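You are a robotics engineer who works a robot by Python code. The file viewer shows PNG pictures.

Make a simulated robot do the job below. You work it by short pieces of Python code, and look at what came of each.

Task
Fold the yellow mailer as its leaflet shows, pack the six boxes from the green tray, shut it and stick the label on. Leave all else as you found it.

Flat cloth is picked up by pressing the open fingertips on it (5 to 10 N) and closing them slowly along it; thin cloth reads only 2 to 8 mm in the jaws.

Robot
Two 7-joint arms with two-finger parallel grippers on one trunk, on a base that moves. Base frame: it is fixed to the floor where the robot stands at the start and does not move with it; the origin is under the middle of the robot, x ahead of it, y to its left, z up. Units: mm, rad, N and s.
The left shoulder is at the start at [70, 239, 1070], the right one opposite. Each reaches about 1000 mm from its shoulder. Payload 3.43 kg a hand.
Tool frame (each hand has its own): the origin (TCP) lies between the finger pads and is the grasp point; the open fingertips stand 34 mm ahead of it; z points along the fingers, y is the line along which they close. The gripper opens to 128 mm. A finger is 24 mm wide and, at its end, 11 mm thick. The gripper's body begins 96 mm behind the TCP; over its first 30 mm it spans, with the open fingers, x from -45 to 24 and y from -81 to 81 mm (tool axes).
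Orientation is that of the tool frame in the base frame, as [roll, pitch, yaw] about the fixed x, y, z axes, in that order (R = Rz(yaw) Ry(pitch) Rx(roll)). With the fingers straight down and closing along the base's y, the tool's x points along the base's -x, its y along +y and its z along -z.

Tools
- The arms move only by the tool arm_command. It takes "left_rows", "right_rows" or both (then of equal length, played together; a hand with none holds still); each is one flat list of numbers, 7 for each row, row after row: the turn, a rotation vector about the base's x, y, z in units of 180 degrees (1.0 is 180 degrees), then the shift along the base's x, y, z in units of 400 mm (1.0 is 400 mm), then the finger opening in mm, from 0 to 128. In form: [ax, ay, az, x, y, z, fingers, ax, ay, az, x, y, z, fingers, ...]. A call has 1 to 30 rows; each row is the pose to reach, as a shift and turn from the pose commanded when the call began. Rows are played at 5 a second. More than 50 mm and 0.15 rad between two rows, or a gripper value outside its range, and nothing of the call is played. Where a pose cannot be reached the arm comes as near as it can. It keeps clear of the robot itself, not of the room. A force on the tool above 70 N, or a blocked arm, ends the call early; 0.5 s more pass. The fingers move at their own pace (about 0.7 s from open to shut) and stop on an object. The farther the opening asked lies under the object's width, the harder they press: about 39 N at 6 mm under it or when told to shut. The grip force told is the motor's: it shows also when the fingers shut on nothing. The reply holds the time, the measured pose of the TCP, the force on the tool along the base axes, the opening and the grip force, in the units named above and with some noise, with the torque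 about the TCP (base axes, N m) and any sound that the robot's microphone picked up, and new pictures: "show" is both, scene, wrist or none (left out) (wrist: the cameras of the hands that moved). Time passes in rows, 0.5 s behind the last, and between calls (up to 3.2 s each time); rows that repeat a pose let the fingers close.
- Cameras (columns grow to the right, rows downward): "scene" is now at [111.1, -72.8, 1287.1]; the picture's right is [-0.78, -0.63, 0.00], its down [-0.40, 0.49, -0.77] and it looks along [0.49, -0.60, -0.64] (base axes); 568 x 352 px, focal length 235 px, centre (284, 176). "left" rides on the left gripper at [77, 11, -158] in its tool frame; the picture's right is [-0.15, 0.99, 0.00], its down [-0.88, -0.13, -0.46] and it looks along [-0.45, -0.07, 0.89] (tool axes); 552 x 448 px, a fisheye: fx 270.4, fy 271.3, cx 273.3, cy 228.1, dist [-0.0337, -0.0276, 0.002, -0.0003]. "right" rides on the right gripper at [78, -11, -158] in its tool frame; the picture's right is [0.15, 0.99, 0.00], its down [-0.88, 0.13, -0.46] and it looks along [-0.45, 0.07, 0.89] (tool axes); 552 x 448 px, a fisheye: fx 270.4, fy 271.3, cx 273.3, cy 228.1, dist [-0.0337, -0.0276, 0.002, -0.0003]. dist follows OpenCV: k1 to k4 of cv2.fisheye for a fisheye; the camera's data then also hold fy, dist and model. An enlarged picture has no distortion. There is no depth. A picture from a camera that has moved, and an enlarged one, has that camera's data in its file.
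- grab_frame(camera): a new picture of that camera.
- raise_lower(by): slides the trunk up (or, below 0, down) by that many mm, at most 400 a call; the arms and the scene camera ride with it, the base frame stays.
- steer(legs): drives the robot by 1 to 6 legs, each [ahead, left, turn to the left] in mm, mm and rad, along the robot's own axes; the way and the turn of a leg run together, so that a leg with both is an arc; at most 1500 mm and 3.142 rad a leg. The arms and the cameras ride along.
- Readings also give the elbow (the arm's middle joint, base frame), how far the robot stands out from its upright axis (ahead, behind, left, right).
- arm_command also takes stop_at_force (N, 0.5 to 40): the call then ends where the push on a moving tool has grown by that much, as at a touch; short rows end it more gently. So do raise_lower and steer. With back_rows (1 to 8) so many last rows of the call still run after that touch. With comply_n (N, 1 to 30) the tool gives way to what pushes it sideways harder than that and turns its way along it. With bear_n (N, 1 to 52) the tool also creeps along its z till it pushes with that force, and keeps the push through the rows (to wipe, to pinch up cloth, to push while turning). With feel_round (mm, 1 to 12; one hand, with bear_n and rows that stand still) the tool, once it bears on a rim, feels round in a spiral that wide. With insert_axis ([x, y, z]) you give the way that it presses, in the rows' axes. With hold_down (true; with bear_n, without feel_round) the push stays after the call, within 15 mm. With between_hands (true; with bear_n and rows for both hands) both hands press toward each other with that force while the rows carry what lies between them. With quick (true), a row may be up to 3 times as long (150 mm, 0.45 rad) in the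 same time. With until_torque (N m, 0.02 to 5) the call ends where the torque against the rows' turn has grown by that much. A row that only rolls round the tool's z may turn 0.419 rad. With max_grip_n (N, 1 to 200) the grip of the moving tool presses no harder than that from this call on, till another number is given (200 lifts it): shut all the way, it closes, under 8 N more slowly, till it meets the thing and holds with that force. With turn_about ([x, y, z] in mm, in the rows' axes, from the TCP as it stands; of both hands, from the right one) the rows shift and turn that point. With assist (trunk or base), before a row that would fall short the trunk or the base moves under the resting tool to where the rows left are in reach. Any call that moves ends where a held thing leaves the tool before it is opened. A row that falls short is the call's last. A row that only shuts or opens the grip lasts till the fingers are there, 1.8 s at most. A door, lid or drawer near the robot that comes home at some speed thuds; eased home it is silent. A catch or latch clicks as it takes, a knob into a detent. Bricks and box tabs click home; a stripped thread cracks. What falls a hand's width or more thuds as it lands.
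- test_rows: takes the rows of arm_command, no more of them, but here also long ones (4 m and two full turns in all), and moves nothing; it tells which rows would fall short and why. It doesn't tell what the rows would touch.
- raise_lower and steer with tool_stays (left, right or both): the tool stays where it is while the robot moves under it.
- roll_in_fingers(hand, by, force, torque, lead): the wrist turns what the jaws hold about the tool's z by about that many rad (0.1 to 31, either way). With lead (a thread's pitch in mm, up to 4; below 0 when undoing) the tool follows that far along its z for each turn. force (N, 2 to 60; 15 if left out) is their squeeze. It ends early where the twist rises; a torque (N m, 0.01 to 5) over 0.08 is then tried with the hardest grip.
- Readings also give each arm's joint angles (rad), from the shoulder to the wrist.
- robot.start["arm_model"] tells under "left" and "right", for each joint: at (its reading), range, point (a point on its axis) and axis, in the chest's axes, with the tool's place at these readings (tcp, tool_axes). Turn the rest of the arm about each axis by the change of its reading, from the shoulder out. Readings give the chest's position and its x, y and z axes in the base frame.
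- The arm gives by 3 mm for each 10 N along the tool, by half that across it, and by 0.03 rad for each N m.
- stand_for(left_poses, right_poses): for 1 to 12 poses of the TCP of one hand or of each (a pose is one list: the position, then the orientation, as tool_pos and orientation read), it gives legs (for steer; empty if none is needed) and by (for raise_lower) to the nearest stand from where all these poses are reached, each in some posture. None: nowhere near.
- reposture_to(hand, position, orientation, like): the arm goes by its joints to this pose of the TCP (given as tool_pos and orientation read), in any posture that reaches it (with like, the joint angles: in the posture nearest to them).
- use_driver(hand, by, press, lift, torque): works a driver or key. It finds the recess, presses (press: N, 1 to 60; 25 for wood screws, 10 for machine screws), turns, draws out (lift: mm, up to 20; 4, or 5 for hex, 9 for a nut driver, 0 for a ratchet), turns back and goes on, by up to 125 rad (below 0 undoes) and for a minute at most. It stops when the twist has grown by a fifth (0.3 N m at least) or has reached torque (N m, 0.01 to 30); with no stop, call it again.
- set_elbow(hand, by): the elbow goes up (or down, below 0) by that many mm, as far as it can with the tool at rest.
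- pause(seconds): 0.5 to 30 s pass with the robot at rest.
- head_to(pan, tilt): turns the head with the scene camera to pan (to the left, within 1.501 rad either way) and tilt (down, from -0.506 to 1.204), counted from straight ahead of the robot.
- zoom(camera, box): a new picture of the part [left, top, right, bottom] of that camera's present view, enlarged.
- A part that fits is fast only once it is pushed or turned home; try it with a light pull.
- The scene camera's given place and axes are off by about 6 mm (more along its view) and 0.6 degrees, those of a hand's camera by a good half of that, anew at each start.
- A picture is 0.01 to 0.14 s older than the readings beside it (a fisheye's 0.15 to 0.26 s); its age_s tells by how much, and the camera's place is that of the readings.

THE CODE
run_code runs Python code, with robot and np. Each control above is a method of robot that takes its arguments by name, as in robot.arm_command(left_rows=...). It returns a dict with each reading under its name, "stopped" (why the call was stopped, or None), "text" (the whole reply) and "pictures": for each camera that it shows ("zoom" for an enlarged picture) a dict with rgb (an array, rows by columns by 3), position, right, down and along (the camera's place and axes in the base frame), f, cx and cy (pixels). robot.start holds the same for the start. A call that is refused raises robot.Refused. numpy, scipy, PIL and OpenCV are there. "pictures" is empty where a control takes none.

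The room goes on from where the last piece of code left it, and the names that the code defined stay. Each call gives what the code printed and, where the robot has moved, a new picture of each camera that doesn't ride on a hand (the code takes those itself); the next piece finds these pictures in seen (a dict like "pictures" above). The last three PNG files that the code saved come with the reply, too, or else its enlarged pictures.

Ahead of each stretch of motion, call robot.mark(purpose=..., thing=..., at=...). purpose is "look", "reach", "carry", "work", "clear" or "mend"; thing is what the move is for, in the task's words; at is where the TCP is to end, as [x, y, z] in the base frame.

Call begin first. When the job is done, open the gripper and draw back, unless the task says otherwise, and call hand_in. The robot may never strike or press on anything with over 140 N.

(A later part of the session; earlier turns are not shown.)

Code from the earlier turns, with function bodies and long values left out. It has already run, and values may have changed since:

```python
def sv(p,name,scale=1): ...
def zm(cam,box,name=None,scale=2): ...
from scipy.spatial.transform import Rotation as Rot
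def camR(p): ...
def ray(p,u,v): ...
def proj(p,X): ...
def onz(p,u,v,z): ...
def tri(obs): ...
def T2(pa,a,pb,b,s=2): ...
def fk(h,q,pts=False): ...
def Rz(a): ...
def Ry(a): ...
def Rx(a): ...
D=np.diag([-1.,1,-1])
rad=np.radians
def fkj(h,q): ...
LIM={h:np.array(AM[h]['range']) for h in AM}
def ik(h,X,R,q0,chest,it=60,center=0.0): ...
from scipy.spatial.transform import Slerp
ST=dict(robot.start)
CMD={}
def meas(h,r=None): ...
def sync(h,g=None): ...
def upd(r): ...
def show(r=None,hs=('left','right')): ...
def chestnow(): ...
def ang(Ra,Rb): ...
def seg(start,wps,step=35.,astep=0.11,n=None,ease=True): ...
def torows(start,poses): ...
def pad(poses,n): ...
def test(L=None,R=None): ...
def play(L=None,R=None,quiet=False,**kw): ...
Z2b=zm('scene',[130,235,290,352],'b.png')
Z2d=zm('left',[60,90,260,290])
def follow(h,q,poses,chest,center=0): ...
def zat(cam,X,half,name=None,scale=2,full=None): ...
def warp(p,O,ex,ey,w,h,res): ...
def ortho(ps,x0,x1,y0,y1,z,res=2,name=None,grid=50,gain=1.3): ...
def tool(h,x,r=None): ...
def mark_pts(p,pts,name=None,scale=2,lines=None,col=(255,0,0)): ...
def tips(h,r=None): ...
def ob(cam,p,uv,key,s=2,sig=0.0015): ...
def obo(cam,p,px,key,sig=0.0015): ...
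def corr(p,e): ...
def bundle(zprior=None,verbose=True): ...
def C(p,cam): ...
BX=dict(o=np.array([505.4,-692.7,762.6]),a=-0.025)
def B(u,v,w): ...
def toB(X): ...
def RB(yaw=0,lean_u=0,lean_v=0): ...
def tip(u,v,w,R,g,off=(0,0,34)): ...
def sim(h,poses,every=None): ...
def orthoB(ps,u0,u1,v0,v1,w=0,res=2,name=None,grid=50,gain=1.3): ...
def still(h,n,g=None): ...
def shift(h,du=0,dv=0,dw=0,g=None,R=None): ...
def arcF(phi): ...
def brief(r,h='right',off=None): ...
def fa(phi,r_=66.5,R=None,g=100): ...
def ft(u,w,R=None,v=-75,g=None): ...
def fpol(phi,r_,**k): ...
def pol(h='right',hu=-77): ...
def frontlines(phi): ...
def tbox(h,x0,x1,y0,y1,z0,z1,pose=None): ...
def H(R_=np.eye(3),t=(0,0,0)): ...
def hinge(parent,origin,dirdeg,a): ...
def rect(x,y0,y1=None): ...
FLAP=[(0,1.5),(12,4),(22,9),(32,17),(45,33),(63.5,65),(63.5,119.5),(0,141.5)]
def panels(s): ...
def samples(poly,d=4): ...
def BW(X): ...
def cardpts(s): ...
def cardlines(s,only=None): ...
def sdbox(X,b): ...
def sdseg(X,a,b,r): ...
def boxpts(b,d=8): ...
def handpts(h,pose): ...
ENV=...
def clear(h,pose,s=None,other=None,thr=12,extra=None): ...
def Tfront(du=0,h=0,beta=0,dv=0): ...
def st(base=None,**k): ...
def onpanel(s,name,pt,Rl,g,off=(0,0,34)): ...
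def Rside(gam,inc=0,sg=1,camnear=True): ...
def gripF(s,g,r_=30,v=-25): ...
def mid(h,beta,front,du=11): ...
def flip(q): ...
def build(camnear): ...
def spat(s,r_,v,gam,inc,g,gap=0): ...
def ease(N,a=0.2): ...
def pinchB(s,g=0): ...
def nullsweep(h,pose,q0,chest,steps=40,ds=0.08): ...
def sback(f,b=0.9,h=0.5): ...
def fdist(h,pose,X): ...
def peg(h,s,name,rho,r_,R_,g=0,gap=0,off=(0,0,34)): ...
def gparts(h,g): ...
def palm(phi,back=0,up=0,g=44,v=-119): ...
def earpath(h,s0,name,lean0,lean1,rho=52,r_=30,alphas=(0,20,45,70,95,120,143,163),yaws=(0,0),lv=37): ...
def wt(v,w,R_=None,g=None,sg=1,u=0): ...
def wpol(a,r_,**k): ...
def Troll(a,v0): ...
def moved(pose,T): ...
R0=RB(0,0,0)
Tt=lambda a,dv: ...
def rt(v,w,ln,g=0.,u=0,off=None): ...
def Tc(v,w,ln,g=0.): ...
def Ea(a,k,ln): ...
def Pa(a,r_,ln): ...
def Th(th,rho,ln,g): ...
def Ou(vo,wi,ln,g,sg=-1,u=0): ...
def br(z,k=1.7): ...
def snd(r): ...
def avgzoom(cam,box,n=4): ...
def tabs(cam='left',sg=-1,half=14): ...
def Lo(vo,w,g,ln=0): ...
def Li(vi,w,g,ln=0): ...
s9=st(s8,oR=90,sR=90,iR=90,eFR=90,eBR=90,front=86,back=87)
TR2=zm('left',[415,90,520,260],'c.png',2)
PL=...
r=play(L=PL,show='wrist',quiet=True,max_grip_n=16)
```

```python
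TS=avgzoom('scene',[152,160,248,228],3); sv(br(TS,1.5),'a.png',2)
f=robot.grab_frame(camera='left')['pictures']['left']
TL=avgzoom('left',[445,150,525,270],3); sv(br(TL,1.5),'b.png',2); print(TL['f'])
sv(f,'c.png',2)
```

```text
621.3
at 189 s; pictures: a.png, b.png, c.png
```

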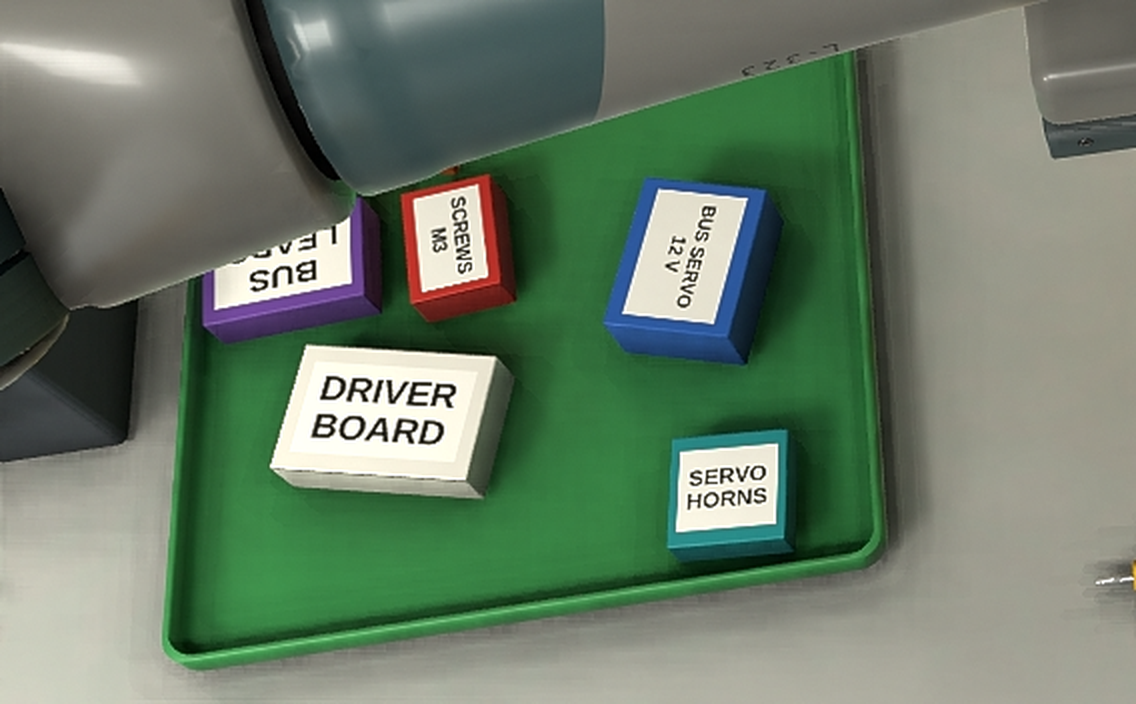

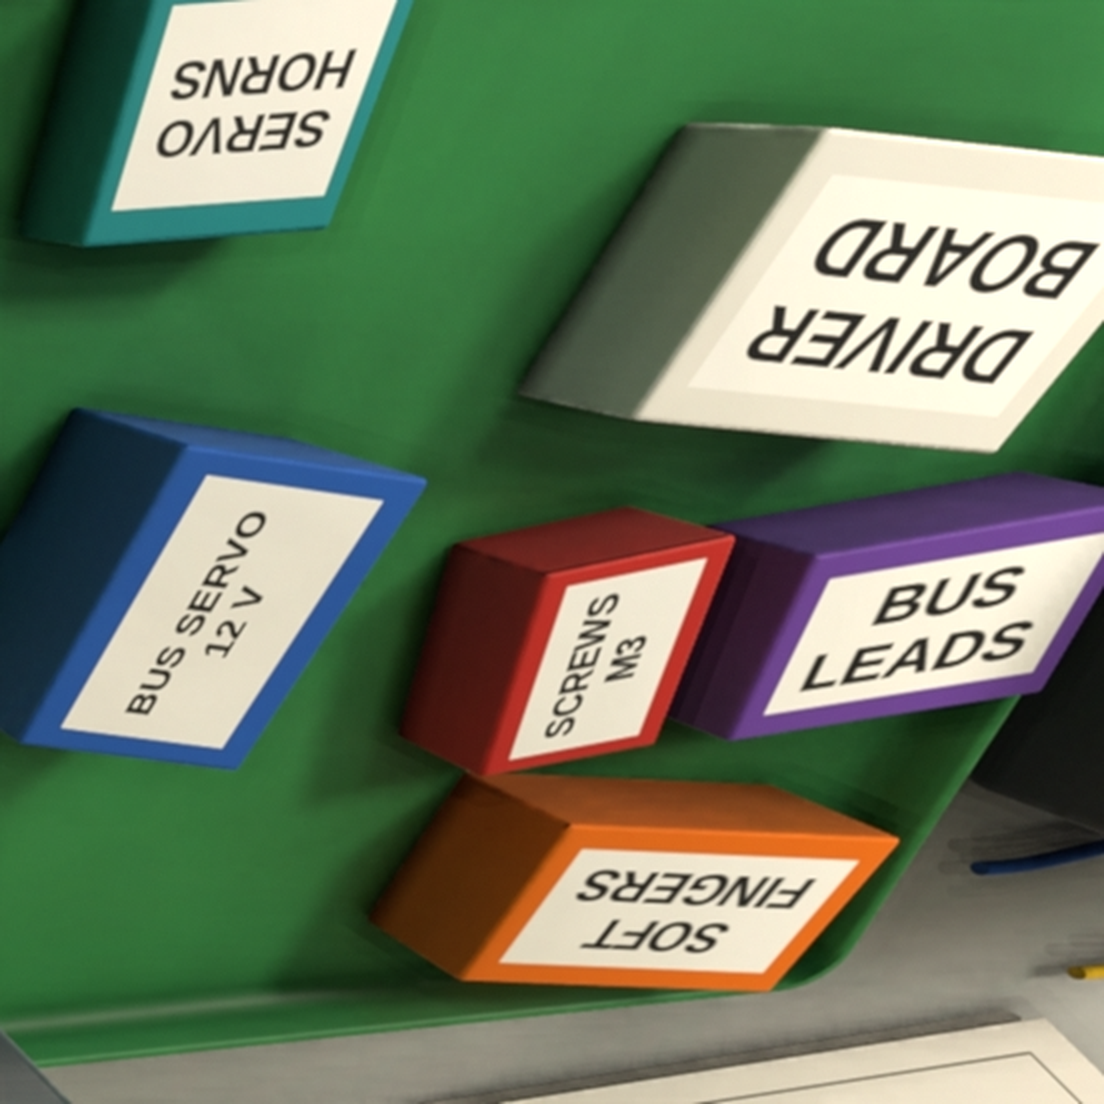

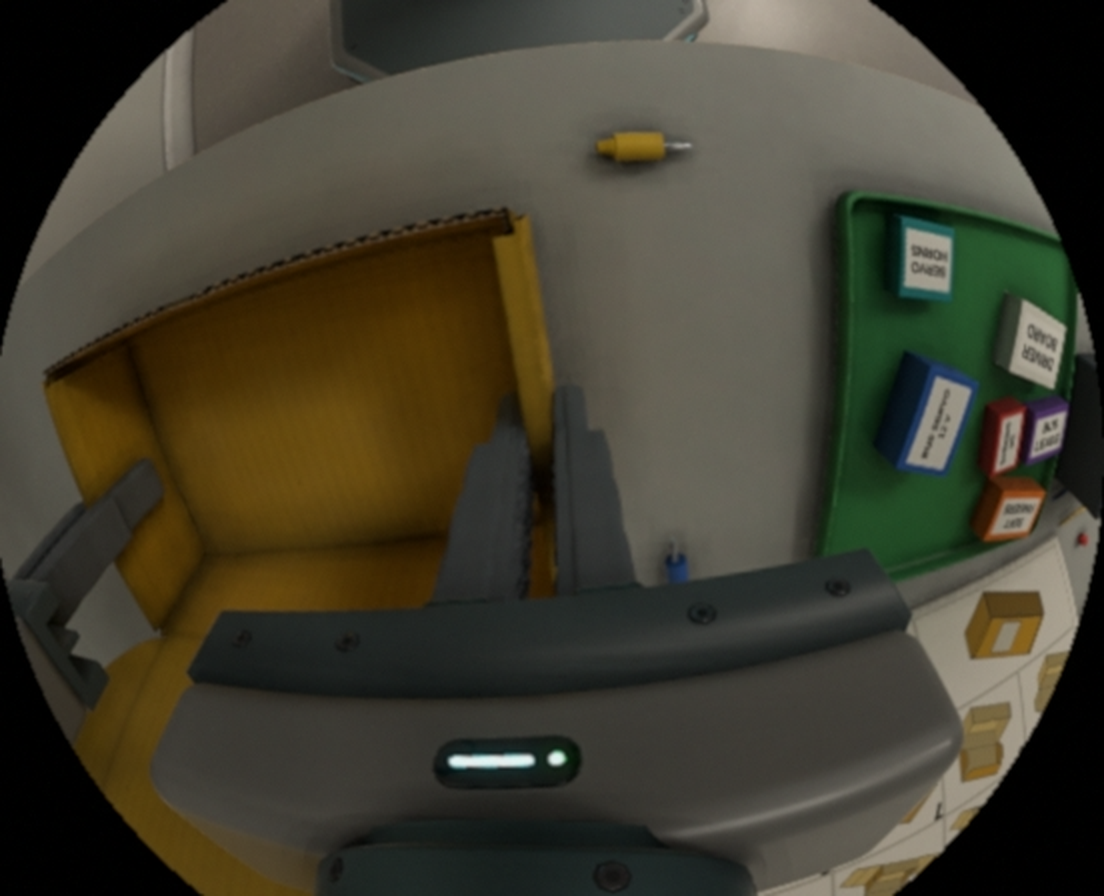

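```python
from scipy.optimize import least_squares
pS=C(TS,'scene'); pL=C(TL,'left'); pL2=C(TR2,'left')
# corner keys: (far=+1/near=-1, left=+1/right=-1, top=1/bottom=0)
OBS={
'blue':[(pS,(1,1,1),645,179),(pS,(1,-1,1),766,190),(pS,(-1,-1,1),727,335),(pS,(-1,1,1),604,322),(pS,(-1,-1,0),747,365),(pS,(-1,1,0),627,352),(pS,(1,-1,0),783,222),
        (pL,(-1,-1,1),186,446),(pL,(-1,1,1),427,481),(pL,(1,1,1),238,769),(pL,(1,-1,1),20,741),(pL,(-1,-1,0),76,407)],
'red':[(pS,(1,1,1),401,193),(pS,(1,-1,1),490,174),(pS,(-1,-1,1),502,286),(pS,(-1,1,1),412,305),(pS,(-1,-1,0),517,301),(pS,(-1,1,0),430,321),
       (pL,(-1,-1,1),547,575),(pL,(-1,1,1),735,537),(pL,(1,1,1),654,745),(pL,(1,-1,1),484,776),(pL,(-1,-1,0),456,544),(pL,(1,-1,0),401,735),(pL,(-1,1,0),628,507)],
'white':[(pS,(1,1,1),306,345),(pS,(1,-1,1),497,355),(pS,(-1,-1,1),464,481),(pS,(-1,1,1),270,468),(pS,(-1,-1,0),484,499),(pS,(1,-1,0),514,376),(pS,(-1,1,0),295,487),
       (pL,(-1,-1,1),828,128),(pL,(1,-1,1),636,418),(pL,(1,1,1),997,452),(pL,(-1,-1,0),684,125),(pL,(1,-1,0),519,396)],
'teal':[(pS,(1,1,1),672,439),(pS,(1,-1,1),787,430),(pS,(-1,-1,1),786,537),(pS,(-1,1,1),668,548),(pS,(-1,-1,0),795,553),
       (pL,(1,-1,1),82,247),(pL,(1,1,1),328,227),(pL,(1,-1,0),21,237),(pL2,(-1,1,1),575,721),(pL2,(-1,-1,1),486,725)],
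'purple':[(pS,(-1,1,1),203,323),(pS,(-1,-1,1),366,293),(pS,(-1,-1,0),382,312),(pS,(-1,1,0),223,343),
       (pL,(-1,-1,1),817,555),(pL,(1,-1,1),733,741),(pL,(1,1,1),1040,692),(pL,(-1,1,0),1030,473),(pL,(1,-1,0),670,718),(pL2,(-1,1,1),828,905),(pL2,(1,1,1),797,972)],
'orange':[(pL,(-1,-1,1),570,824),(pL,(-1,1,1),900,839),(pL,(1,1,1),773,991),(pL,(1,-1,1),464,980),(pL,(-1,-1,0),468,773),(pL,(1,-1,0),373,917),(pL,(-1,1,0),768,786),
       (pL2,(-1,1,1),750,1024),(pL2,(1,1,1),712,1080),(pL2,(1,-1,1),600,1077),(pL2,(-1,-1,1),634,1020),(pL2,(1,-1,0),574,1053)]}
def corner(q,k,zf): return np.r_[np.array(q[:2])+(Rz(q[2])@np.array([k[0]*q[3]/2,k[1]*q[4]/2,0]))[:2],zf+k[2]*q[5]]
init={'blue':[545,-340,-0.3,55,40,35],'red':[560,-250,0,45,30,25],'white':[488,-220,-0.3,48,66,20],'teal':[440,-350,0,38,38,20],'purple':[560,-190,0,40,58,20],'orange':[620,-220,-0.3,35,60,25]}
names=list(OBS)
def res(x):
    out=[]
    for i,n in enumerate(names):
        q=x[1+6*i:7+6*i]
        for p,k,u,v in OBS[n]:
            X=corner(q,k,x[0]); d=ray(p,u/2,v/2); e=np.cross(X-np.array(p['position']),d); out+=list(e)
    return np.array(out)
sol=least_squares(res,np.r_[763,np.concatenate([init[n] for n in names])],loss='soft_l1')
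print('floor',sol.x[0],'rms',np.sqrt(np.mean(sol.fun**2)*3))
BOX={n:sol.x[1+6*i:7+6*i] for i,n in enumerate(names)}; ZF=sol.x[0]
for n in names: print(n,BOX[n].round(2),np.degrees(BOX[n][2]).round(1))
def boxlines(q,zf):
    c=lambda *k:corner(q,k,zf)
    return [[c(1,1,z),c(1,-1,z),c(-1,-1,z),c(-1,1,z),c(1,1,z)] for z in (0,1)]+[[c(a,b,0),c(a,b,1)] for a in (1,-1) for b in (1,-1)]
L_=sum([boxlines(BOX[n],ZF) for n in names],[])
mark_pts(br(pS,1.4),[],'a.png',2,lines=L_); mark_pts(br(pL,1.4),[],'b.png',2,lines=L_)
for uv in [(165,650),(180,668),(872,566),(886,545),(858,60)]: print(onz(pS,uv[0]/2,uv[1]/2,778).round())
```

```text
floor 766.3280668524945 rms 0.9649403804985335
blue [ 522.2  -328.49   -0.31   56.93   44.18   25.47] -17.9
red [ 550.54 -244.23    0.06   44.57   31.23   16.73] 3.6
white [ 486.84 -220.86   -0.26   45.7    67.47   18.86] -15.1
teal [ 436.99 -334.38   -0.11   39.33   39.62   15.16] -6.5
purple [ 554.07 -184.47    0.03   39.13   55.65   16.35] 1.6
orange [ 612.22 -212.06   -0.22   38.54   68.71   21.73] -12.8
[ 419. -146.  778.]
[ 411. -151.  778.]
[ 401. -379.  778.]
[ 407. -385.  778.]
[ 598. -394.  778.]
at 189 s; pictures: a.png, b.png
```

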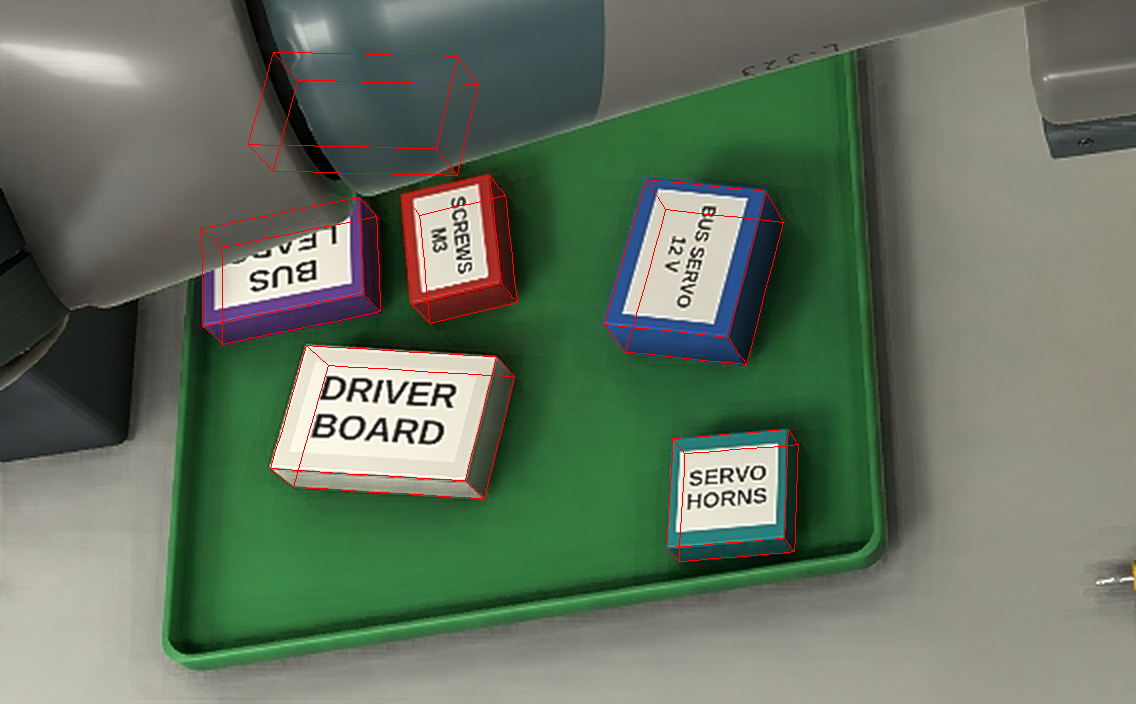

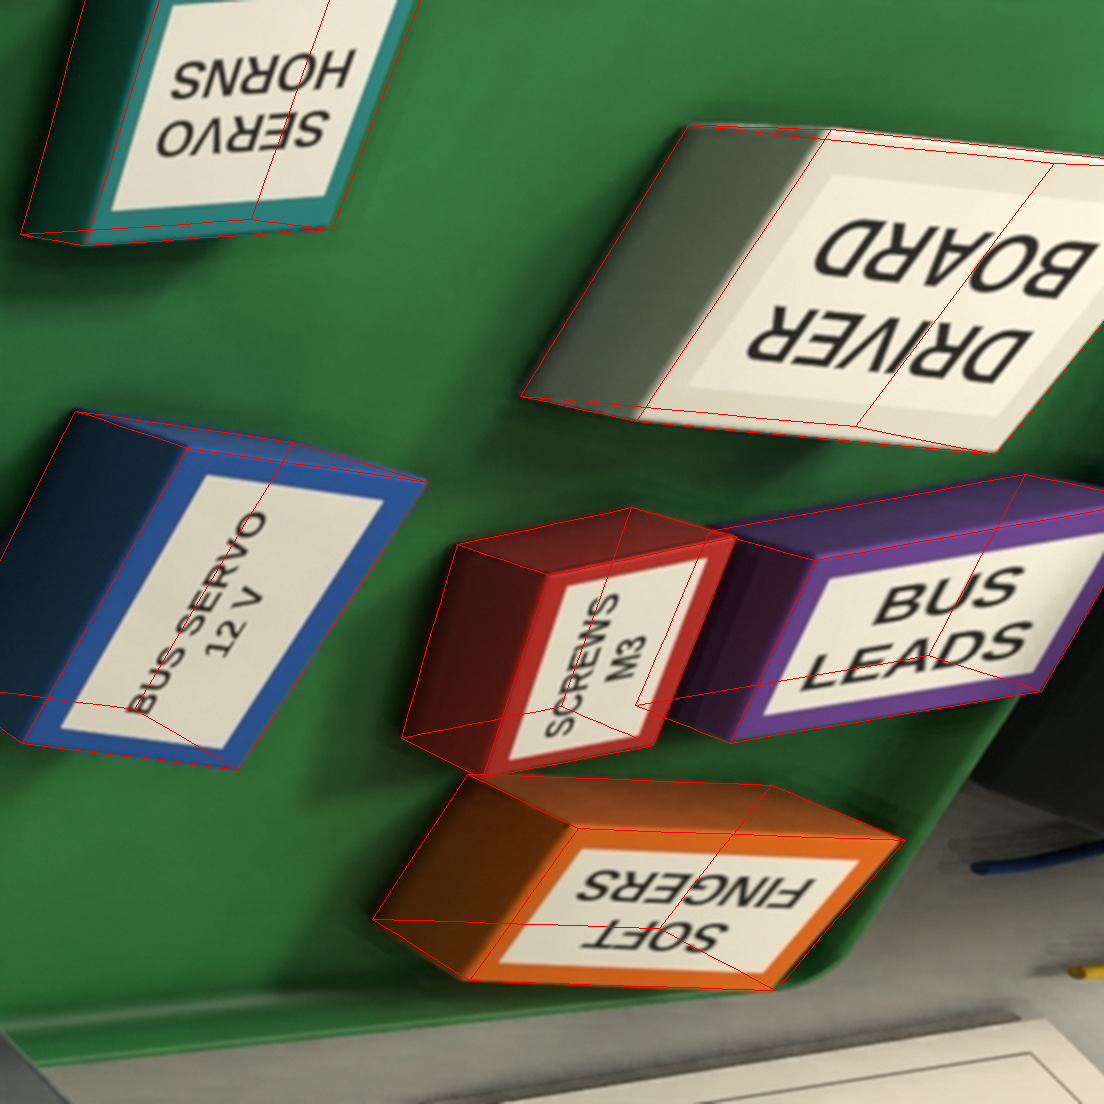

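```python
print(FLAP)
ZF1=avgzoom('scene',[255,95,375,175],2); 
s10=st(s9,oL=90,sL=90,iL=90,back=86.5,front=85.5)
mark_pts(br(C(ZF1,'scene'),1.5),[],'a.png',2,lines=cardlines(s10,['lid','tuck','dL','dR','back','base','sR','sL']))
F=np.array(FLAP,float)
print(Rz(BX['a']), BX)
```

```text
[(0, 1.5), (12, 4), (22, 9), (32, 17), (45, 33), (63.5, 65), (63.5, 119.5), (0, 141.5)]
[[ 1.    0.03  0.  ]
 [-0.03  1.   -0.  ]
 [-0.    0.    1.  ]] {'o': array([ 481.05, -649.97,  762.3 ]), 'a': -0.033}
at 189 s; pictures: a.png
```

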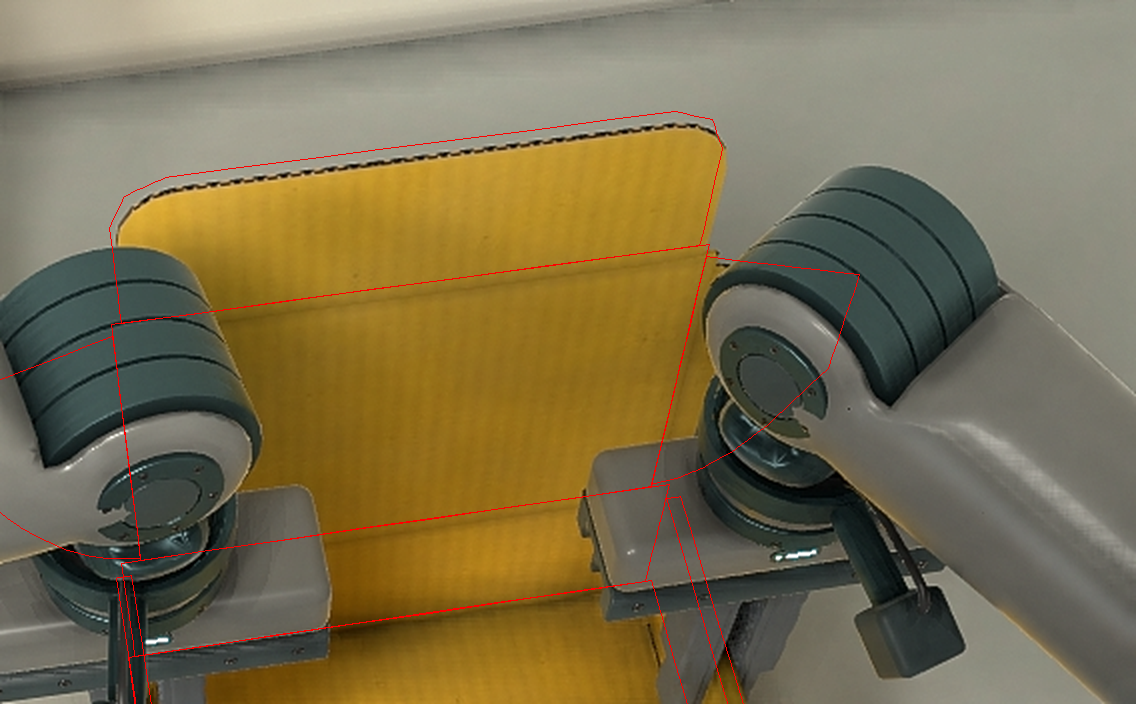

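```python
def attach(pose,s0,s1,name):
    return moved(pose,panels(s1)[name][0]@np.linalg.inv(panels(s0)[name][0]))
s10=st(s10,back=87.5)
def ptip(s,name,pt,R_,g):
    M=panels(s)[name][0]; X=BW((M@np.r_[pt,1])[:3]); return [X-R_@np.array([0,0,34.]),R_,g]
up=list(tip(0,-117,110,R0,30.))
for lv in (-90,-70,-55):
    Rt=RB(90,0,lv); Rt=Rz(BX['a'])@Ry(rad(2.5))@Rz(-BX['a'])@Rt
    T0=ptip(s10,'tuck',[30 if lv!=-90 else 40,-70,0],Rt,0.)
    pre=[T0[0]-T0[1][:,2]*70,T0[1],30.]
    P=seg(CMD['right'],[up,pre,T0]); n1=len(P)
    roll=[attach(T0,s10,st(s10,tuck=a),'tuck') for a in np.linspace(8,104,13)]
    P+=roll
    Rf=Rz(BX['a'])@Ry(rad(2.5))@Rz(-BX['a'])@RB(90,0,-38)
    F0=ptip(s10,'dR',[34,100,0],Rf,0.)
    out=[roll[-1][0]-roll[-1][1][:,2]*55,roll[-1][1],30.]
    preF=[F0[0]-F0[1][:,2]*60,F0[1],30.]
    P+=seg(roll[-1],[out,preF,F0]); n2=len(P)
    P+=[attach(F0,s10,st(s10,dR=a),'dR') for a in np.linspace(8,92,12)]
    P+=[attach(F0,s10,st(s10,dR=92,lid=a,back=90),'dR') for a in np.linspace(5,45,8)]
    print('lean',lv); o=sim('right',P)
    for i in (n1-1,n1+12,n2-1,n2+11,len(P)-1): print('   ',i,toB(P[i][0]).round(),o[i][0].round(2),round(o[i][1],1),o[i][2][3].round(),(P[i][0]+P[i][1]@[0,0,-236]).round())
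print(LIM['right'].T)
```

```text
lean -90
right n 87 maxerr 86.1 qend [-0.55  0.01 -0.01  1.93  0.1   0.07 -0.07] margin [0.6  0.34 1.96 0.19 0.78 0.03 0.03] elbow y min -1032.0 z min 965.0 end [-132. -727. 1010.]
    27 [  88. -104.  261.] [ 0.38  0.47 -0.11  1.2   2.05 -1.66 -1.52] 0.0 [ 226. -935. 1049.] [ 558. -993. 1023.]
    40 [  47. -104.  213.] [ 0.32  0.19  0.36  1.21  1.64 -1.98 -2.97] 73.1 [ 217. -839. 1005.] [ 517. -991.  975.]
    66 [  86. -164.  200.] [ 0.42  0.45 -0.03  1.52  1.16 -1.9  -1.32] 0.0 [ 241. -932. 1055.] [ 565. -963. 1148.]
    78 [  31. -108.  202.] [-0.01 -0.06  0.03  2.28 -0.04 -1.65 -0.06] 0.0 [  95. -713.  965.] [ 372. -749. 1156.]
    86 [ -51. -108.  124.] [-0.55  0.01 -0.01  1.93  0.1   0.07 -0.07] 0.0 [-132. -727. 1010.] [ 192. -743.  915.]
lean -70
right n 84 maxerr 61.9 qend [-0.55  0.01 -0.01  1.93  0.1   0.07 -0.07] margin [0.6  0.34 1.89 0.19 0.98 0.03 0.03] elbow y min -1036.0 z min 965.0 end [-132. -727. 1010.]
    25 [  88. -102.  262.] [ 0.41  0.56 -0.2   1.42  1.83 -1.58 -1.34] 0.0 [ 226. -970. 1072.] [ 562. -977. 1105.]
    38 [  46. -102.  212.] [ 0.14  0.09  0.49  1.44  1.66 -1.74 -2.97] 60.4 [ 148. -797.  976.] [ 437. -972.  959.]
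    63 [  86. -164.  200.] [ 0.42  0.45 -0.03  1.52  1.16 -1.9  -1.32] 0.0 [ 241. -932. 1055.] [ 565. -963. 1148.]
    75 [  31. -108.  202.] [-0.01 -0.06  0.03  2.28 -0.04 -1.65 -0.05] 0.0 [  95. -714.  965.] [ 372. -749. 1156.]
    83 [ -51. -108.  124.] [-0.55  0.01 -0.01  1.93  0.1   0.07 -0.07] 0.0 [-132. -727. 1010.] [ 192. -743.  915.]
lean -55
right n 82 maxerr 60.2 qend [-0.55  0.01 -0.01  1.93  0.09  0.07 -0.06] margin [0.6  0.33 1.79 0.19 1.05 0.03 0.03] elbow y min -1034.0 z min 965.0 end [-132. -727. 1010.]
    24 [ 89. -98. 270.] [ 0.47  0.61 -0.29  1.58  1.64 -1.59 -1.16] 0.0 [ 239. -986. 1091.] [ 566. -944. 1168.]
    37 [ 38. -98. 211.] [ 0.    0.    0.52  1.61  1.68 -1.51 -2.97] 60.2 [  91. -757.  965.] [ 377. -938.  946.]
    61 [  86. -164.  200.] [ 0.42  0.45 -0.03  1.52  1.16 -1.9  -1.32] 0.0 [ 241. -933. 1055.] [ 565. -963. 1148.]
    73 [  31. -108.  202.] [-0.01 -0.06  0.03  2.28 -0.04 -1.65 -0.05] 0.0 [  95. -715.  965.] [ 372. -749. 1156.]
    81 [ -51. -108.  124.] [-0.55  0.01 -0.01  1.93  0.09  0.07 -0.06] 0.0 [-132. -727. 1010.] [ 192. -743.  915.]
[[-1.15 -0.4  -2.57  0.03 -2.86 -2.01 -3.  ]
 [ 2.97  2.57  2.57  2.51  2.86  2.01  3.  ]]
at 189 s; pictures: none, as the robot has not moved
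```

```python
def lean_back(R_,a=2.5): return Rz(BX['a'])@Ry(rad(a))@Rz(-BX['a'])@R_
for lv in (-90,-75):
    Rt=lean_back(RB(-90,0,lv))
    T0=ptip(s10,'tuck',[36,-70,0],Rt,0.)
    pre=[T0[0]-T0[1][:,2]*80,T0[1],30.]
    P=seg(CMD['right'],[up,pre,T0]); n1=len(P)
    roll=[attach(T0,s10,st(s10,tuck=a),'tuck') for a in np.linspace(8,104,13)]
    P+=roll
    Rf=lean_back(RB(90,0,-38))
    F0=ptip(s10,'dR',[34,100,0],Rf,0.)
    out=[roll[-1][0]-roll[-1][1][:,2]*55,roll[-1][1],30.]
    preF=[F0[0]-F0[1][:,2]*60,F0[1],30.]
    P+=seg(roll[-1],[out,preF,F0]); n2=len(P)
    P+=[attach(F0,s10,st(s10,dR=a),'dR') for a in np.linspace(8,92,12)]
    P+=[attach(F0,s10,st(s10,dR=92,lid=a,back=90),'dR') for a in np.linspace(5,45,8)]
    print('lean',lv); o=sim('right',P)
    for i in (n1-1,n1+12,n2-1,n2+11,len(P)-1): print('   ',i,toB(P[i][0]).round(),o[i][0].round(2),round(o[i][1],1),o[i][2][3].round(),(P[i][0]+P[i][1]@[0,0,-236]).round())
# left mirror
Rf=lean_back(RB(-90,0,38)); F0=ptip(s10,'dL',[34,-100,0],Rf,0.)
P=seg(CMD['left'],[list(tip(0,117,110,R0,30.)),[F0[0]-F0[1][:,2]*60,F0[1],30.],F0]); n2=len(P)
P+=[attach(F0,s10,st(s10,dL=a),'dL') for a in np.linspace(8,92,12)]
P+=[attach(F0,s10,st(s10,dL=92,lid=a,back=90),'dL') for a in np.linspace(5,45,8)]
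o=sim('left',P)
for i in (n2-1,n2+5,n2+11,n2+15,len(P)-1): print('   ',i,toB(P[i][0]).round(),o[i][0].round(2),round(o[i][1],1),o[i][2][3].round(),(P[i][0]+P[i][1]@[0,0,-236]).round())
print(LIM['left'].T, ST['left_joint angles'])
```

```text
lean -90
right n 84 maxerr 1.4 qend [-0.55 -0.01  0.01  1.93 -0.23  0.07  0.25] margin [0.6  0.39 1.96 0.19 0.85 0.03 1.37] elbow y min -991.0 z min 967.0 end [-132. -720. 1010.]
    28 [  88. -104.  257.] [ 0.38  0.42 -0.03  1.19  1.97 -1.72  1.64] 0.0 [ 229. -919. 1042.] [ 558. -993. 1019.]
    41 [  51. -104.  214.] [ 0.29  0.31  0.15  1.2   1.82 -1.85 -0.22] 0.2 [ 204. -881. 1014.] [ 521. -991.  976.]
    63 [  86. -164.  200.] [ 0.44  0.56 -0.18  1.52  1.29 -1.77 -1.27] 0.0 [ 234. -969. 1075.] [ 565. -963. 1148.]
    75 [  31. -108.  202.] [-0.    0.12 -0.11  2.28  0.03 -1.65  0.16] 0.0 [  94. -785.  967.] [ 372. -749. 1156.]
    83 [ -51. -108.  124.] [-0.55 -0.01  0.01  1.93 -0.23  0.07  0.25] 0.0 [-132. -720. 1010.] [ 192. -743.  915.]
lean -75
right n 84 maxerr 1.6 qend [-0.55 -0.01  0.    1.93 -0.13  0.07  0.15] margin [0.6  0.4  1.96 0.19 0.99 0.03 1.21] elbow y min -982.0 z min 965.0 end [-132. -723. 1010.]
    27 [  89. -103.  266.] [ 0.39  0.45 -0.03  1.38  1.77 -1.71  1.79] 0.0 [ 230. -931. 1049.] [ 561. -984. 1089.]
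    40 [  43. -103.  212.] [ 0.13  0.24  0.28  1.4   1.82 -1.65 -0.17] 0.0 [ 141. -852.  987.] [ 453. -980.  962.]
    63 [  86. -164.  200.] [ 0.43  0.53 -0.14  1.52  1.25 -1.81 -1.29] 0.0 [ 236. -958. 1068.] [ 565. -963. 1148.]
    75 [  31. -108.  202.] [-0.01  0.06 -0.06  2.28  0.01 -1.65  0.1 ] 0.0 [  93. -762.  965.] [ 372. -749. 1156.]
    83 [ -51. -108.  124.] [-0.55 -0.01  0.    1.93 -0.13  0.07  0.15] 0.0 [-132. -723. 1010.] [ 192. -743.  915.]
left n 44 maxerr 158.8 qend [ 1.04 -0.37 -2.54  1.72 -2.83  1.98 -0.31] margin [1.61 0.03 0.03 0.38 0.03 0.03 0.03] elbow y min -447.0 z min 1106.0 end [ 407. -447. 1171.]
    23 [ 86. 164. 200.] [ 1.11  0.63 -1.57  1.71 -1.58  0.8  -2.97] 154.9 [ 432.  -53. 1229.] [ 585. -344. 1148.]
    29 [ 46. 148. 201.] [ 1.07  0.59 -1.69  2.1  -2.64  1.04 -2.13] 0.0 [ 430.  -67. 1210.] [ 439. -400. 1154.]
    35 [ 31. 108. 202.] [ 0.92  0.23 -1.58  2.02 -2.83  1.81 -1.45] 1.0 [ 431. -211. 1134.] [ 378. -544. 1156.]
    39 [-22. 108. 170.] [ 1.25 -0.15 -2.44  2.   -2.83  1.95 -0.53] 1.9 [ 478. -365. 1238.] [ 258. -540. 1050.]
    43 [-51. 108. 124.] [ 1.04 -0.37 -2.54  1.72 -2.83  1.98 -0.31] 115.9 [ 407. -447. 1171.] [ 199. -538.  915.]
[[-1.15 -0.4  -2.57  0.03 -2.86 -2.01 -3.  ]
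 [ 2.97  2.57  2.57  2.51  2.86  2.01  3.  ]] [0.826, 0.236, -1.473, 1.62, -2.3, 1.534, -1.754]
at 189 s; pictures: none, as the robot has not moved
```

```python
def RG(yaw,pitch=0.):
    """base-frame yaw (deg) of the jaws; pitch: lean about the jaw axis, >0 = top toward the camera side"""
    return Rz(rad(yaw))@Ry(-rad(pitch))@D
for n in names:
    q=BOX[n]
    for dy in (0,90,180):
        for pit in (0,12):
            R_=RG(np.degrees(q[2])+dy,pit)
            P=seg(CMD['left'],[list(tip(0,117,110,R0,30.)),[np.r_[q[:2],880],R_,50],[np.r_[q[:2],802],R_,50]])
            o=follow('left',ST['left_joint angles'],P,chestnow())
            print(n,dy,pit,o[-1][0].round(2),round(max(x[1] for x in o),1),o[-1][2][3].round())
```

```text
blue 0 0 [ 0.82  0.64 -1.47  1.68 -2.22  1.3  -2.29] 0.2 [ 372.  -45. 1146.]
blue 0 12 [ 0.78  0.7  -1.51  1.81 -2.46  1.17 -2.15] 0.3 [ 351.  -20. 1146.]
blue 90 0 [ 0.59  0.58 -1.11  1.68 -2.36  1.49 -0.88] 0.3 [ 323.  -60. 1089.]
blue 90 12 [ 0.62  0.52 -1.21  1.68 -2.52  1.64 -0.77] 0.3 [ 338.  -87. 1085.]
blue 180 0 [ 0.35  0.41 -0.68  1.68 -2.61  1.7   0.42] 0.3 [ 260. -115. 1024.]
blue 180 12 [ 0.49  0.4  -0.8   1.52 -2.44  1.8   0.45] 0.7 [ 309. -127. 1046.]
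red 0 0 [ 0.77  0.75 -1.35  1.61 -2.17  1.26 -2.13] 0.2 [ 346.   -3. 1157.]
red 0 12 [ 0.74  0.8  -1.41  1.75 -2.43  1.17 -1.94] 0.2 [ 327.   14. 1158.]
red 90 0 [ 0.55  0.68 -0.99  1.61 -2.31  1.44 -0.7 ] 0.3 [ 304.  -22. 1103.]
red 90 12 [ 0.61  0.61 -1.08  1.59 -2.44  1.61 -0.61] 0.3 [ 327.  -51. 1098.]
red 180 0 [ 1.5   0.46 -2.54  1.58 -1.6   0.53 -2.97] 414.6 [ 490. -106. 1340.]
red 180 12 [ 1.25  0.64 -2.1   1.45 -1.57  0.95 -2.97] 472.3 [ 443.  -46. 1265.]
white 0 0 [ 0.75  0.87 -1.45  1.8  -2.22  1.21 -2.33] 0.2 [ 317.   37. 1176.]
white 0 12 [ 0.71  0.94 -1.49  1.9  -2.47  1.05 -2.17] 0.2 [ 293.   58. 1182.]
white 90 0 [ 0.5   0.82 -1.08  1.8  -2.31  1.38 -0.9 ] 0.3 [ 272.   26. 1125.]
white 90 12 [ 0.54  0.76 -1.17  1.82 -2.49  1.54 -0.77] 0.3 [ 289.    3. 1114.]
white 180 0 [ 0.23  0.64 -0.62  1.8  -2.49  1.6   0.42] 0.3 [ 213.  -23. 1053.]
white 180 12 [ 0.34  0.59 -0.66  1.65 -2.4   1.78  0.39] 0.3 [ 253.  -47. 1054.]
teal 0 0 [ 0.71  0.69 -1.48  1.91 -2.35  1.37 -1.92] 0.2 [ 338.  -24. 1129.]
teal 0 12 [ 0.68  0.73 -1.55  2.01 -2.64  1.31 -1.77] 0.3 [ 322.  -11. 1127.]
teal 90 0 [ 0.44  0.63 -1.1   1.91 -2.47  1.55 -0.56] 0.3 [ 273.  -40. 1069.]
teal 90 12 [ 0.49  0.54 -1.19  1.88 -2.58  1.75 -0.48] 0.3 [ 295.  -75. 1061.]
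teal 180 0 [ 0.15  0.42 -0.64  1.91 -2.71  1.77  0.66] 0.7 [ 188. -108. 1001.]
teal 180 12 [ 0.35  0.48 -0.83  1.77 -2.41  1.8   0.79] 1.0 [ 258.  -90. 1033.]
purple 0 0 [ 0.77  0.84 -1.35  1.58 -2.12  1.2  -2.27] 0.3 [ 329.   27. 1175.]
purple 0 12 [ 0.73  0.9  -1.39  1.72 -2.38  1.07 -2.07] 0.3 [ 307.   46. 1179.]
purple 90 0 [ 0.55  0.78 -0.98  1.58 -2.24  1.37 -0.82] 0.3 [ 293.   12. 1125.]
purple 90 12 [ 0.6   0.71 -1.07  1.58 -2.4   1.54 -0.71] 0.3 [ 313.  -13. 1118.]
purple 180 0 [ 1.49  0.59 -2.54  1.56 -1.59  0.53 -2.97] 448.5 [ 467.  -57. 1338.]
purple 180 12 [ 1.23  0.73 -2.06  1.42 -1.57  0.97 -2.97] 503.8 [ 420.  -12. 1265.]
orange 0 0 [ 0.86  0.72 -1.38  1.39 -2.06  1.21 -2.59] 0.1 [ 371.  -17. 1172.]
orange 0 12 [ 0.81  0.8  -1.41  1.55 -2.25  1.02 -2.43] 0.2 [ 345.   13. 1175.]
orange 90 0 [ 0.68  0.66 -1.05  1.39 -2.21  1.36 -1.12] 0.3 [ 341.  -31. 1126.]
orange 90 12 [ 0.71  0.62 -1.13  1.43 -2.4   1.48 -0.98] 0.3 [ 353.  -49. 1122.]
orange 180 0 [ 0.49  0.52 -0.63  1.39 -2.46  1.55  0.26] 0.3 [ 305.  -73. 1069.]
orange 180 12 [ 0.61  0.46 -0.7   1.18 -2.39  1.69  0.21] 0.3 [ 348. -102. 1085.]
at 189 s; pictures: none, as the robot has not moved
```

```python
for v_ in ['Z0e','Z2d','L3','Z0f','Z2b','R2','Z2e']:
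    p=globals()[v_]; print(v_,np.round(p['position']),p['f'])
I=ortho([C(Z2d,'left')],390,680,-410,-120,776,res=3,name='a.png',grid=50,gain=1.5)
I=ortho([C(Z2b,'scene')],390,680,-410,-120,776,res=3,name='b.png',grid=50,gain=1.5)
I=ortho([pL],390,680,-410,-120,776,res=3,name='c.png',grid=50,gain=1.5)
```

```text
Z0e [ 438.  -79. 1102.] 344.7
Z2d [ 464.  104. 1139.] 440.4
L3 [ 531. -530. 1140.] 270.4
Z0f [ 111.  -73. 1287.] 591.3
Z2b [ 112.  -71. 1608.] 707.5
R2 [ 413. -309. 1088.] 270.4
Z2e [ 413. -309. 1088.] 428.1
at 189 s; pictures: a.png, b.png, c.png
```

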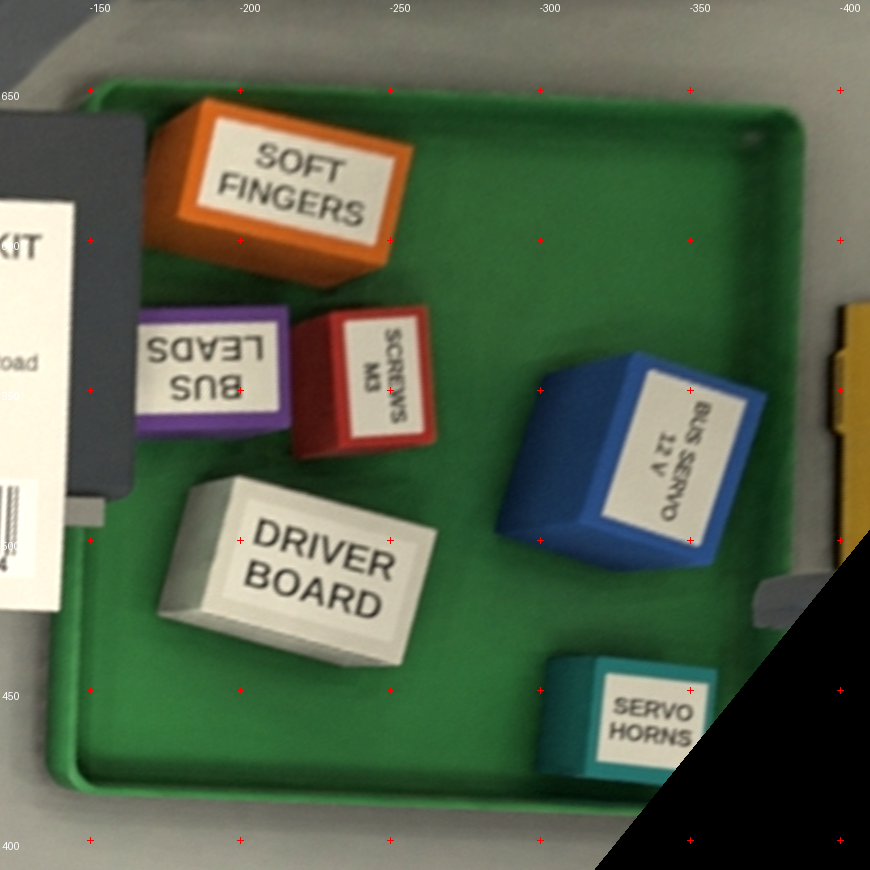

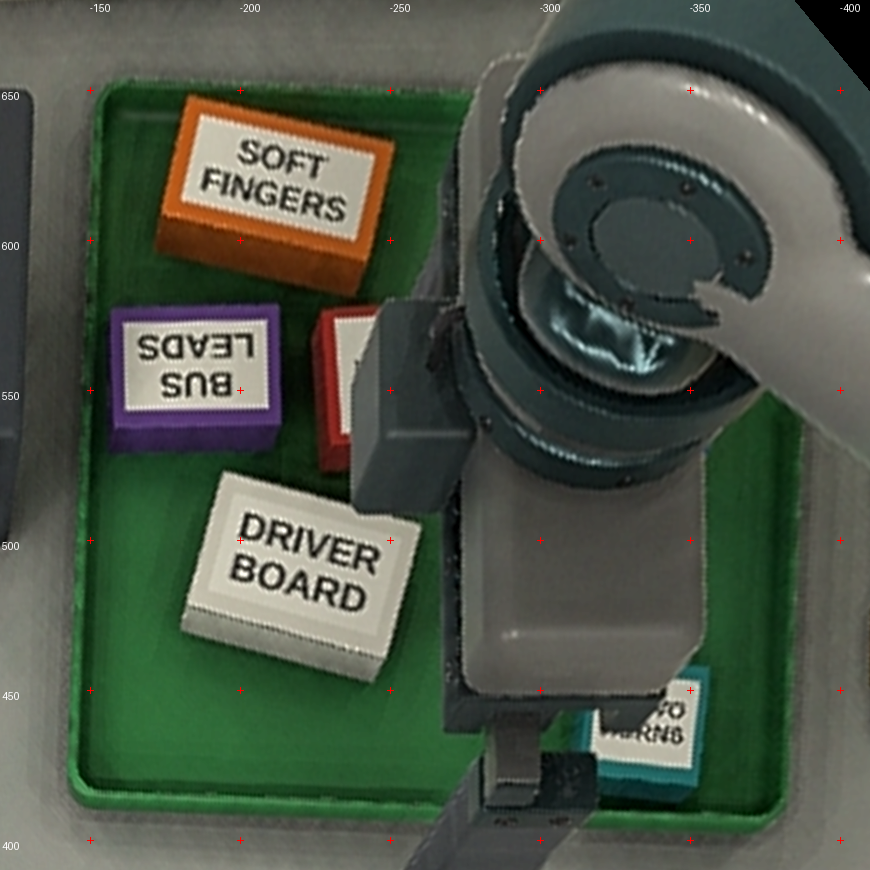

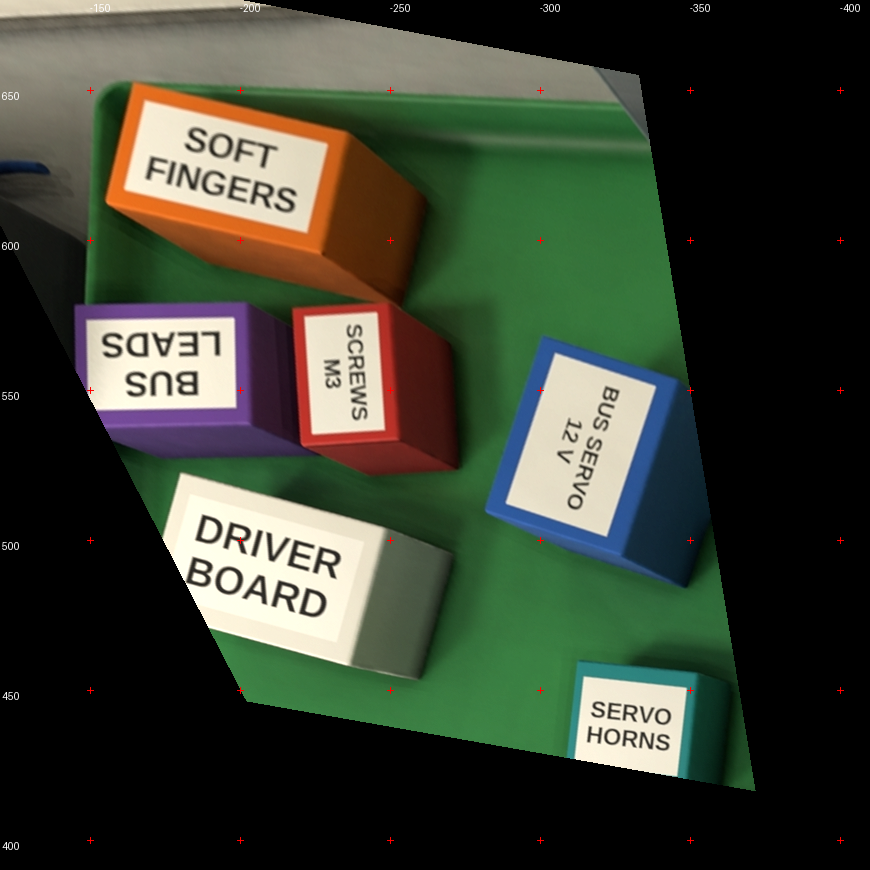

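```python
ZT=769.5; PIT=10.
aB=np.degrees(BX['a'])
PLAN={'white':dict(dy=0,py=0,uv=(-24,56)),'purple':dict(dy=90,py=90,uv=(-29,-63)),'red':dict(dy=0,py=0,uv=(44,11.6)),
      'orange':dict(dy=0,py=0,uv=(46,-56.7)),'blue':dict(dy=0,py=0,uv=(39,68.3)),'teal':dict(dy=0,py=90,uv=(-29,-6))}
def wid(n): return BOX[n][4] if PLAN[n]['dy']==0 else BOX[n][3]
def tp(X,R_,g): return [np.array(X,float)-R_@np.array([0,0,34.]),R_,g]
def gpose(n,dz=0,g=None,extra=14):
    q=BOX[n]; R_=RG(np.degrees(q[2])+PLAN[n]['dy'],PIT)
    X=np.r_[q[:2],ZT+7]+R_[:,2]*7/abs(R_[2,2])      # pad line passes the box centre 7 mm above the tips
    return tp(X+[0,0,dz],R_,wid(n)+extra if g is None else g)
DZP=-3.0
def ppose(n,dz=0,g=0.):
    R_=RG(aB+PLAN[n]['py'],PIT); c=B(*PLAN[n]['uv'],0)
    X=np.r_[c[:2],ZT+7+DZP]+R_[:,2]*7/abs(R_[2,2])
    return tp(X+[0,0,dz],R_,g)
def tipof(p): return p[0]+p[1]@np.array([0,0,34.])
def midR(Ra,Rb,f): return Slerp([0,1],Rot.from_matrix(np.array([Ra,Rb])))(f).as_matrix()
def boxpts(q,zf=764.):
    g=np.array([[a,b,c] for a in np.linspace(-1,1,12) for b in np.linspace(-1,1,14) for c in (0.5,1) if c==1 or abs(a)==1 or abs(b)==1])
    return np.array([np.r_[q[:2]+(Rz(q[2])@[a*q[3]/2,b*q[4]/2,0])[:2],766.3+c*q[5]] for a,b,c in g])
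rim=np.array([[650,-154],[641,-386],[410,-378],[419,-146],[650,-154]],float)
ENV['tray']=np.array([np.r_[rim[i]+(rim[i+1]-rim[i])*t,z] for i in range(4) for t in np.linspace(0,1,80) for z in (770,778)])
left_in=list(names)
def chk(P,h='left',s=None,other=None,thr=6,skip=()):
    ex={n:boxpts(BOX[n]) for n in left_in if n not in skip}
    for i,p in enumerate(P):
        c=clear(h,p,s,other[min(i,len(other)-1)] if other else None,thr=thr,extra=ex)
        if c: print('  ',h,i,toB(tipof(p)).round(),c)
# left: release and go to white
G=gpose('white')
rel=[list(tip(0,118.3,31,RB(0,0,-0.5),10.)),list(tip(0,117.5,34,R0,24.))]
PL=rel+seg(rel[-1],[tip(0,118,88,RB(0,-2,0),26.),tip(0,170,112,RB(-3,-5,0),50.),gpose('white',62),gpose('white',28),G],step=42,astep=0.12)
Rt=lean_back(RB(-90,0,-80)); T0=ptip(s10,'tuck',[36,-70,0],Rt,0.)
park=[T0[0]-T0[1][:,2]*85,Rt,40.]
relR=[list(tip(1.5,-116.6,23,R0,16.)),list(tip(1.5,-116.8,25,R0,24.))]
PR=relR+seg(relR[-1],[tip(1,-117,88,R0,26.),tip(8,-145,150,RB(-25,0,-22),32.),tip(45,-172,235,RB(-65,0,-58),40.),park],step=42,astep=0.135)
print(len(PL),len(PR)); chk(PL,'left',s10,PR); chk(PR,'right',s10,PL,thr=12); sim('left',PL); sim('right',PR); test(L=PL,R=PR)
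```

```text
15 23
   left 0 [ -0. 118.  31.] f+/eFL:6 f-/eFL:4 f+/eBL:6 f-/eBL:4 f+/oL:2 f+/sL:2 f-/sL:1 f-/iL:1 table:-733
   left 1 [  0. 117.  34.] table:-730
   left 2 [ -0. 118.  49.] table:-715
   left 3 [ -0. 118.  83.] table:-681
   left 4 [  0. 140. 105.] table:-658
   left 5 [ -0. 182. 112.] table:-650
   left 6 [ -1. 225. 111.] table:-650
   left 7 [ -3. 274. 108.] table:-652
   left 8 [ -4. 323. 103.] table:-656
   left 9 [ -6. 368.  96.] table:-662
   left 10 [ -7. 404.  87.] table:-669
   left 11 [ -7. 425.  77.] table:-678
   left 12 [ -7. 429.  57.] table:-698
   left 13 [ -7. 429.  19.] table:-736
   left 14 [ -7. 429.   7.] table:-748
   right 0 [   1. -117.   23.] f+/eFR:9 f-/eFR:7 f+/eBR:9 f-/eBR:7 f+/oR:12 f-/oR:4 f+/sR:6 f-/sR:4 f+/iR:6 f-/iR:10 table:-741
   right 1 [   1. -117.   25.] f-/eFR:11 f-/eBR:11 f-/oR:8 f+/sR:9 f-/sR:8 f+/iR:9 table:-739
   right 2 [   1. -117.   34.] f-/eFR:11 f-/eBR:11 f-/oR:8 f+/sR:10 f-/sR:8 f+/iR:10 table:-730
   right 3 [   1. -117.   61.] f-/eFR:12 f-/eBR:12 f-/oR:9 f+/sR:10 f-/sR:9 f+/iR:10 table:-703
   right 4 [   1. -117.   91.] table:-674
   right 5 [   1. -119.  108.] table:-653
   right 6 [   2. -125.  122.] table:-631
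   right 7 [   4. -134.  133.] table:-605
   right 8 [   7. -142.  144.] table:-576
   right 9 [   9. -148.  156.] table:-543
   right 10 [  11. -153.  169.] table:-503
   right 11 [  15. -158.  181.] table:-456
   right 12 [  20. -163.  193.] table:-403
   right 13 [  25. -168.  205.] table:-354
   right 14 [  32. -171.  216.] table:-302
   right 15 [  39. -173.  227.] table:-249
   right 16 [  46. -172.  236.] table:-194
   right 17 [  52. -170.  245.] table:-144
   right 18 [  61. -167.  253.] table:-94
   right 19 [  70. -163.  260.] table:-42
   right 20 [  80. -159.  267.] table:9
left n 15 maxerr 0.3 qend [ 0.73  0.94 -1.51  1.9  -2.43  1.07 -2.19] margin [1.88 0.64 1.06 0.42 0.43 0.37 0.82] elbow y min -208.0 z min 1106.0 end [ 297.   57. 1184.]
right n 23 maxerr 0.3 qend [ 0.46  0.43  0.21  1.17  1.72 -1.97  1.71] margin [1.4  0.83 1.96 0.58 1.14 0.03 1.29] elbow y min -960.0 z min 1033.0 end [ 252. -931. 1060.]
every row is in reach
at 189 s; pictures: scene
```

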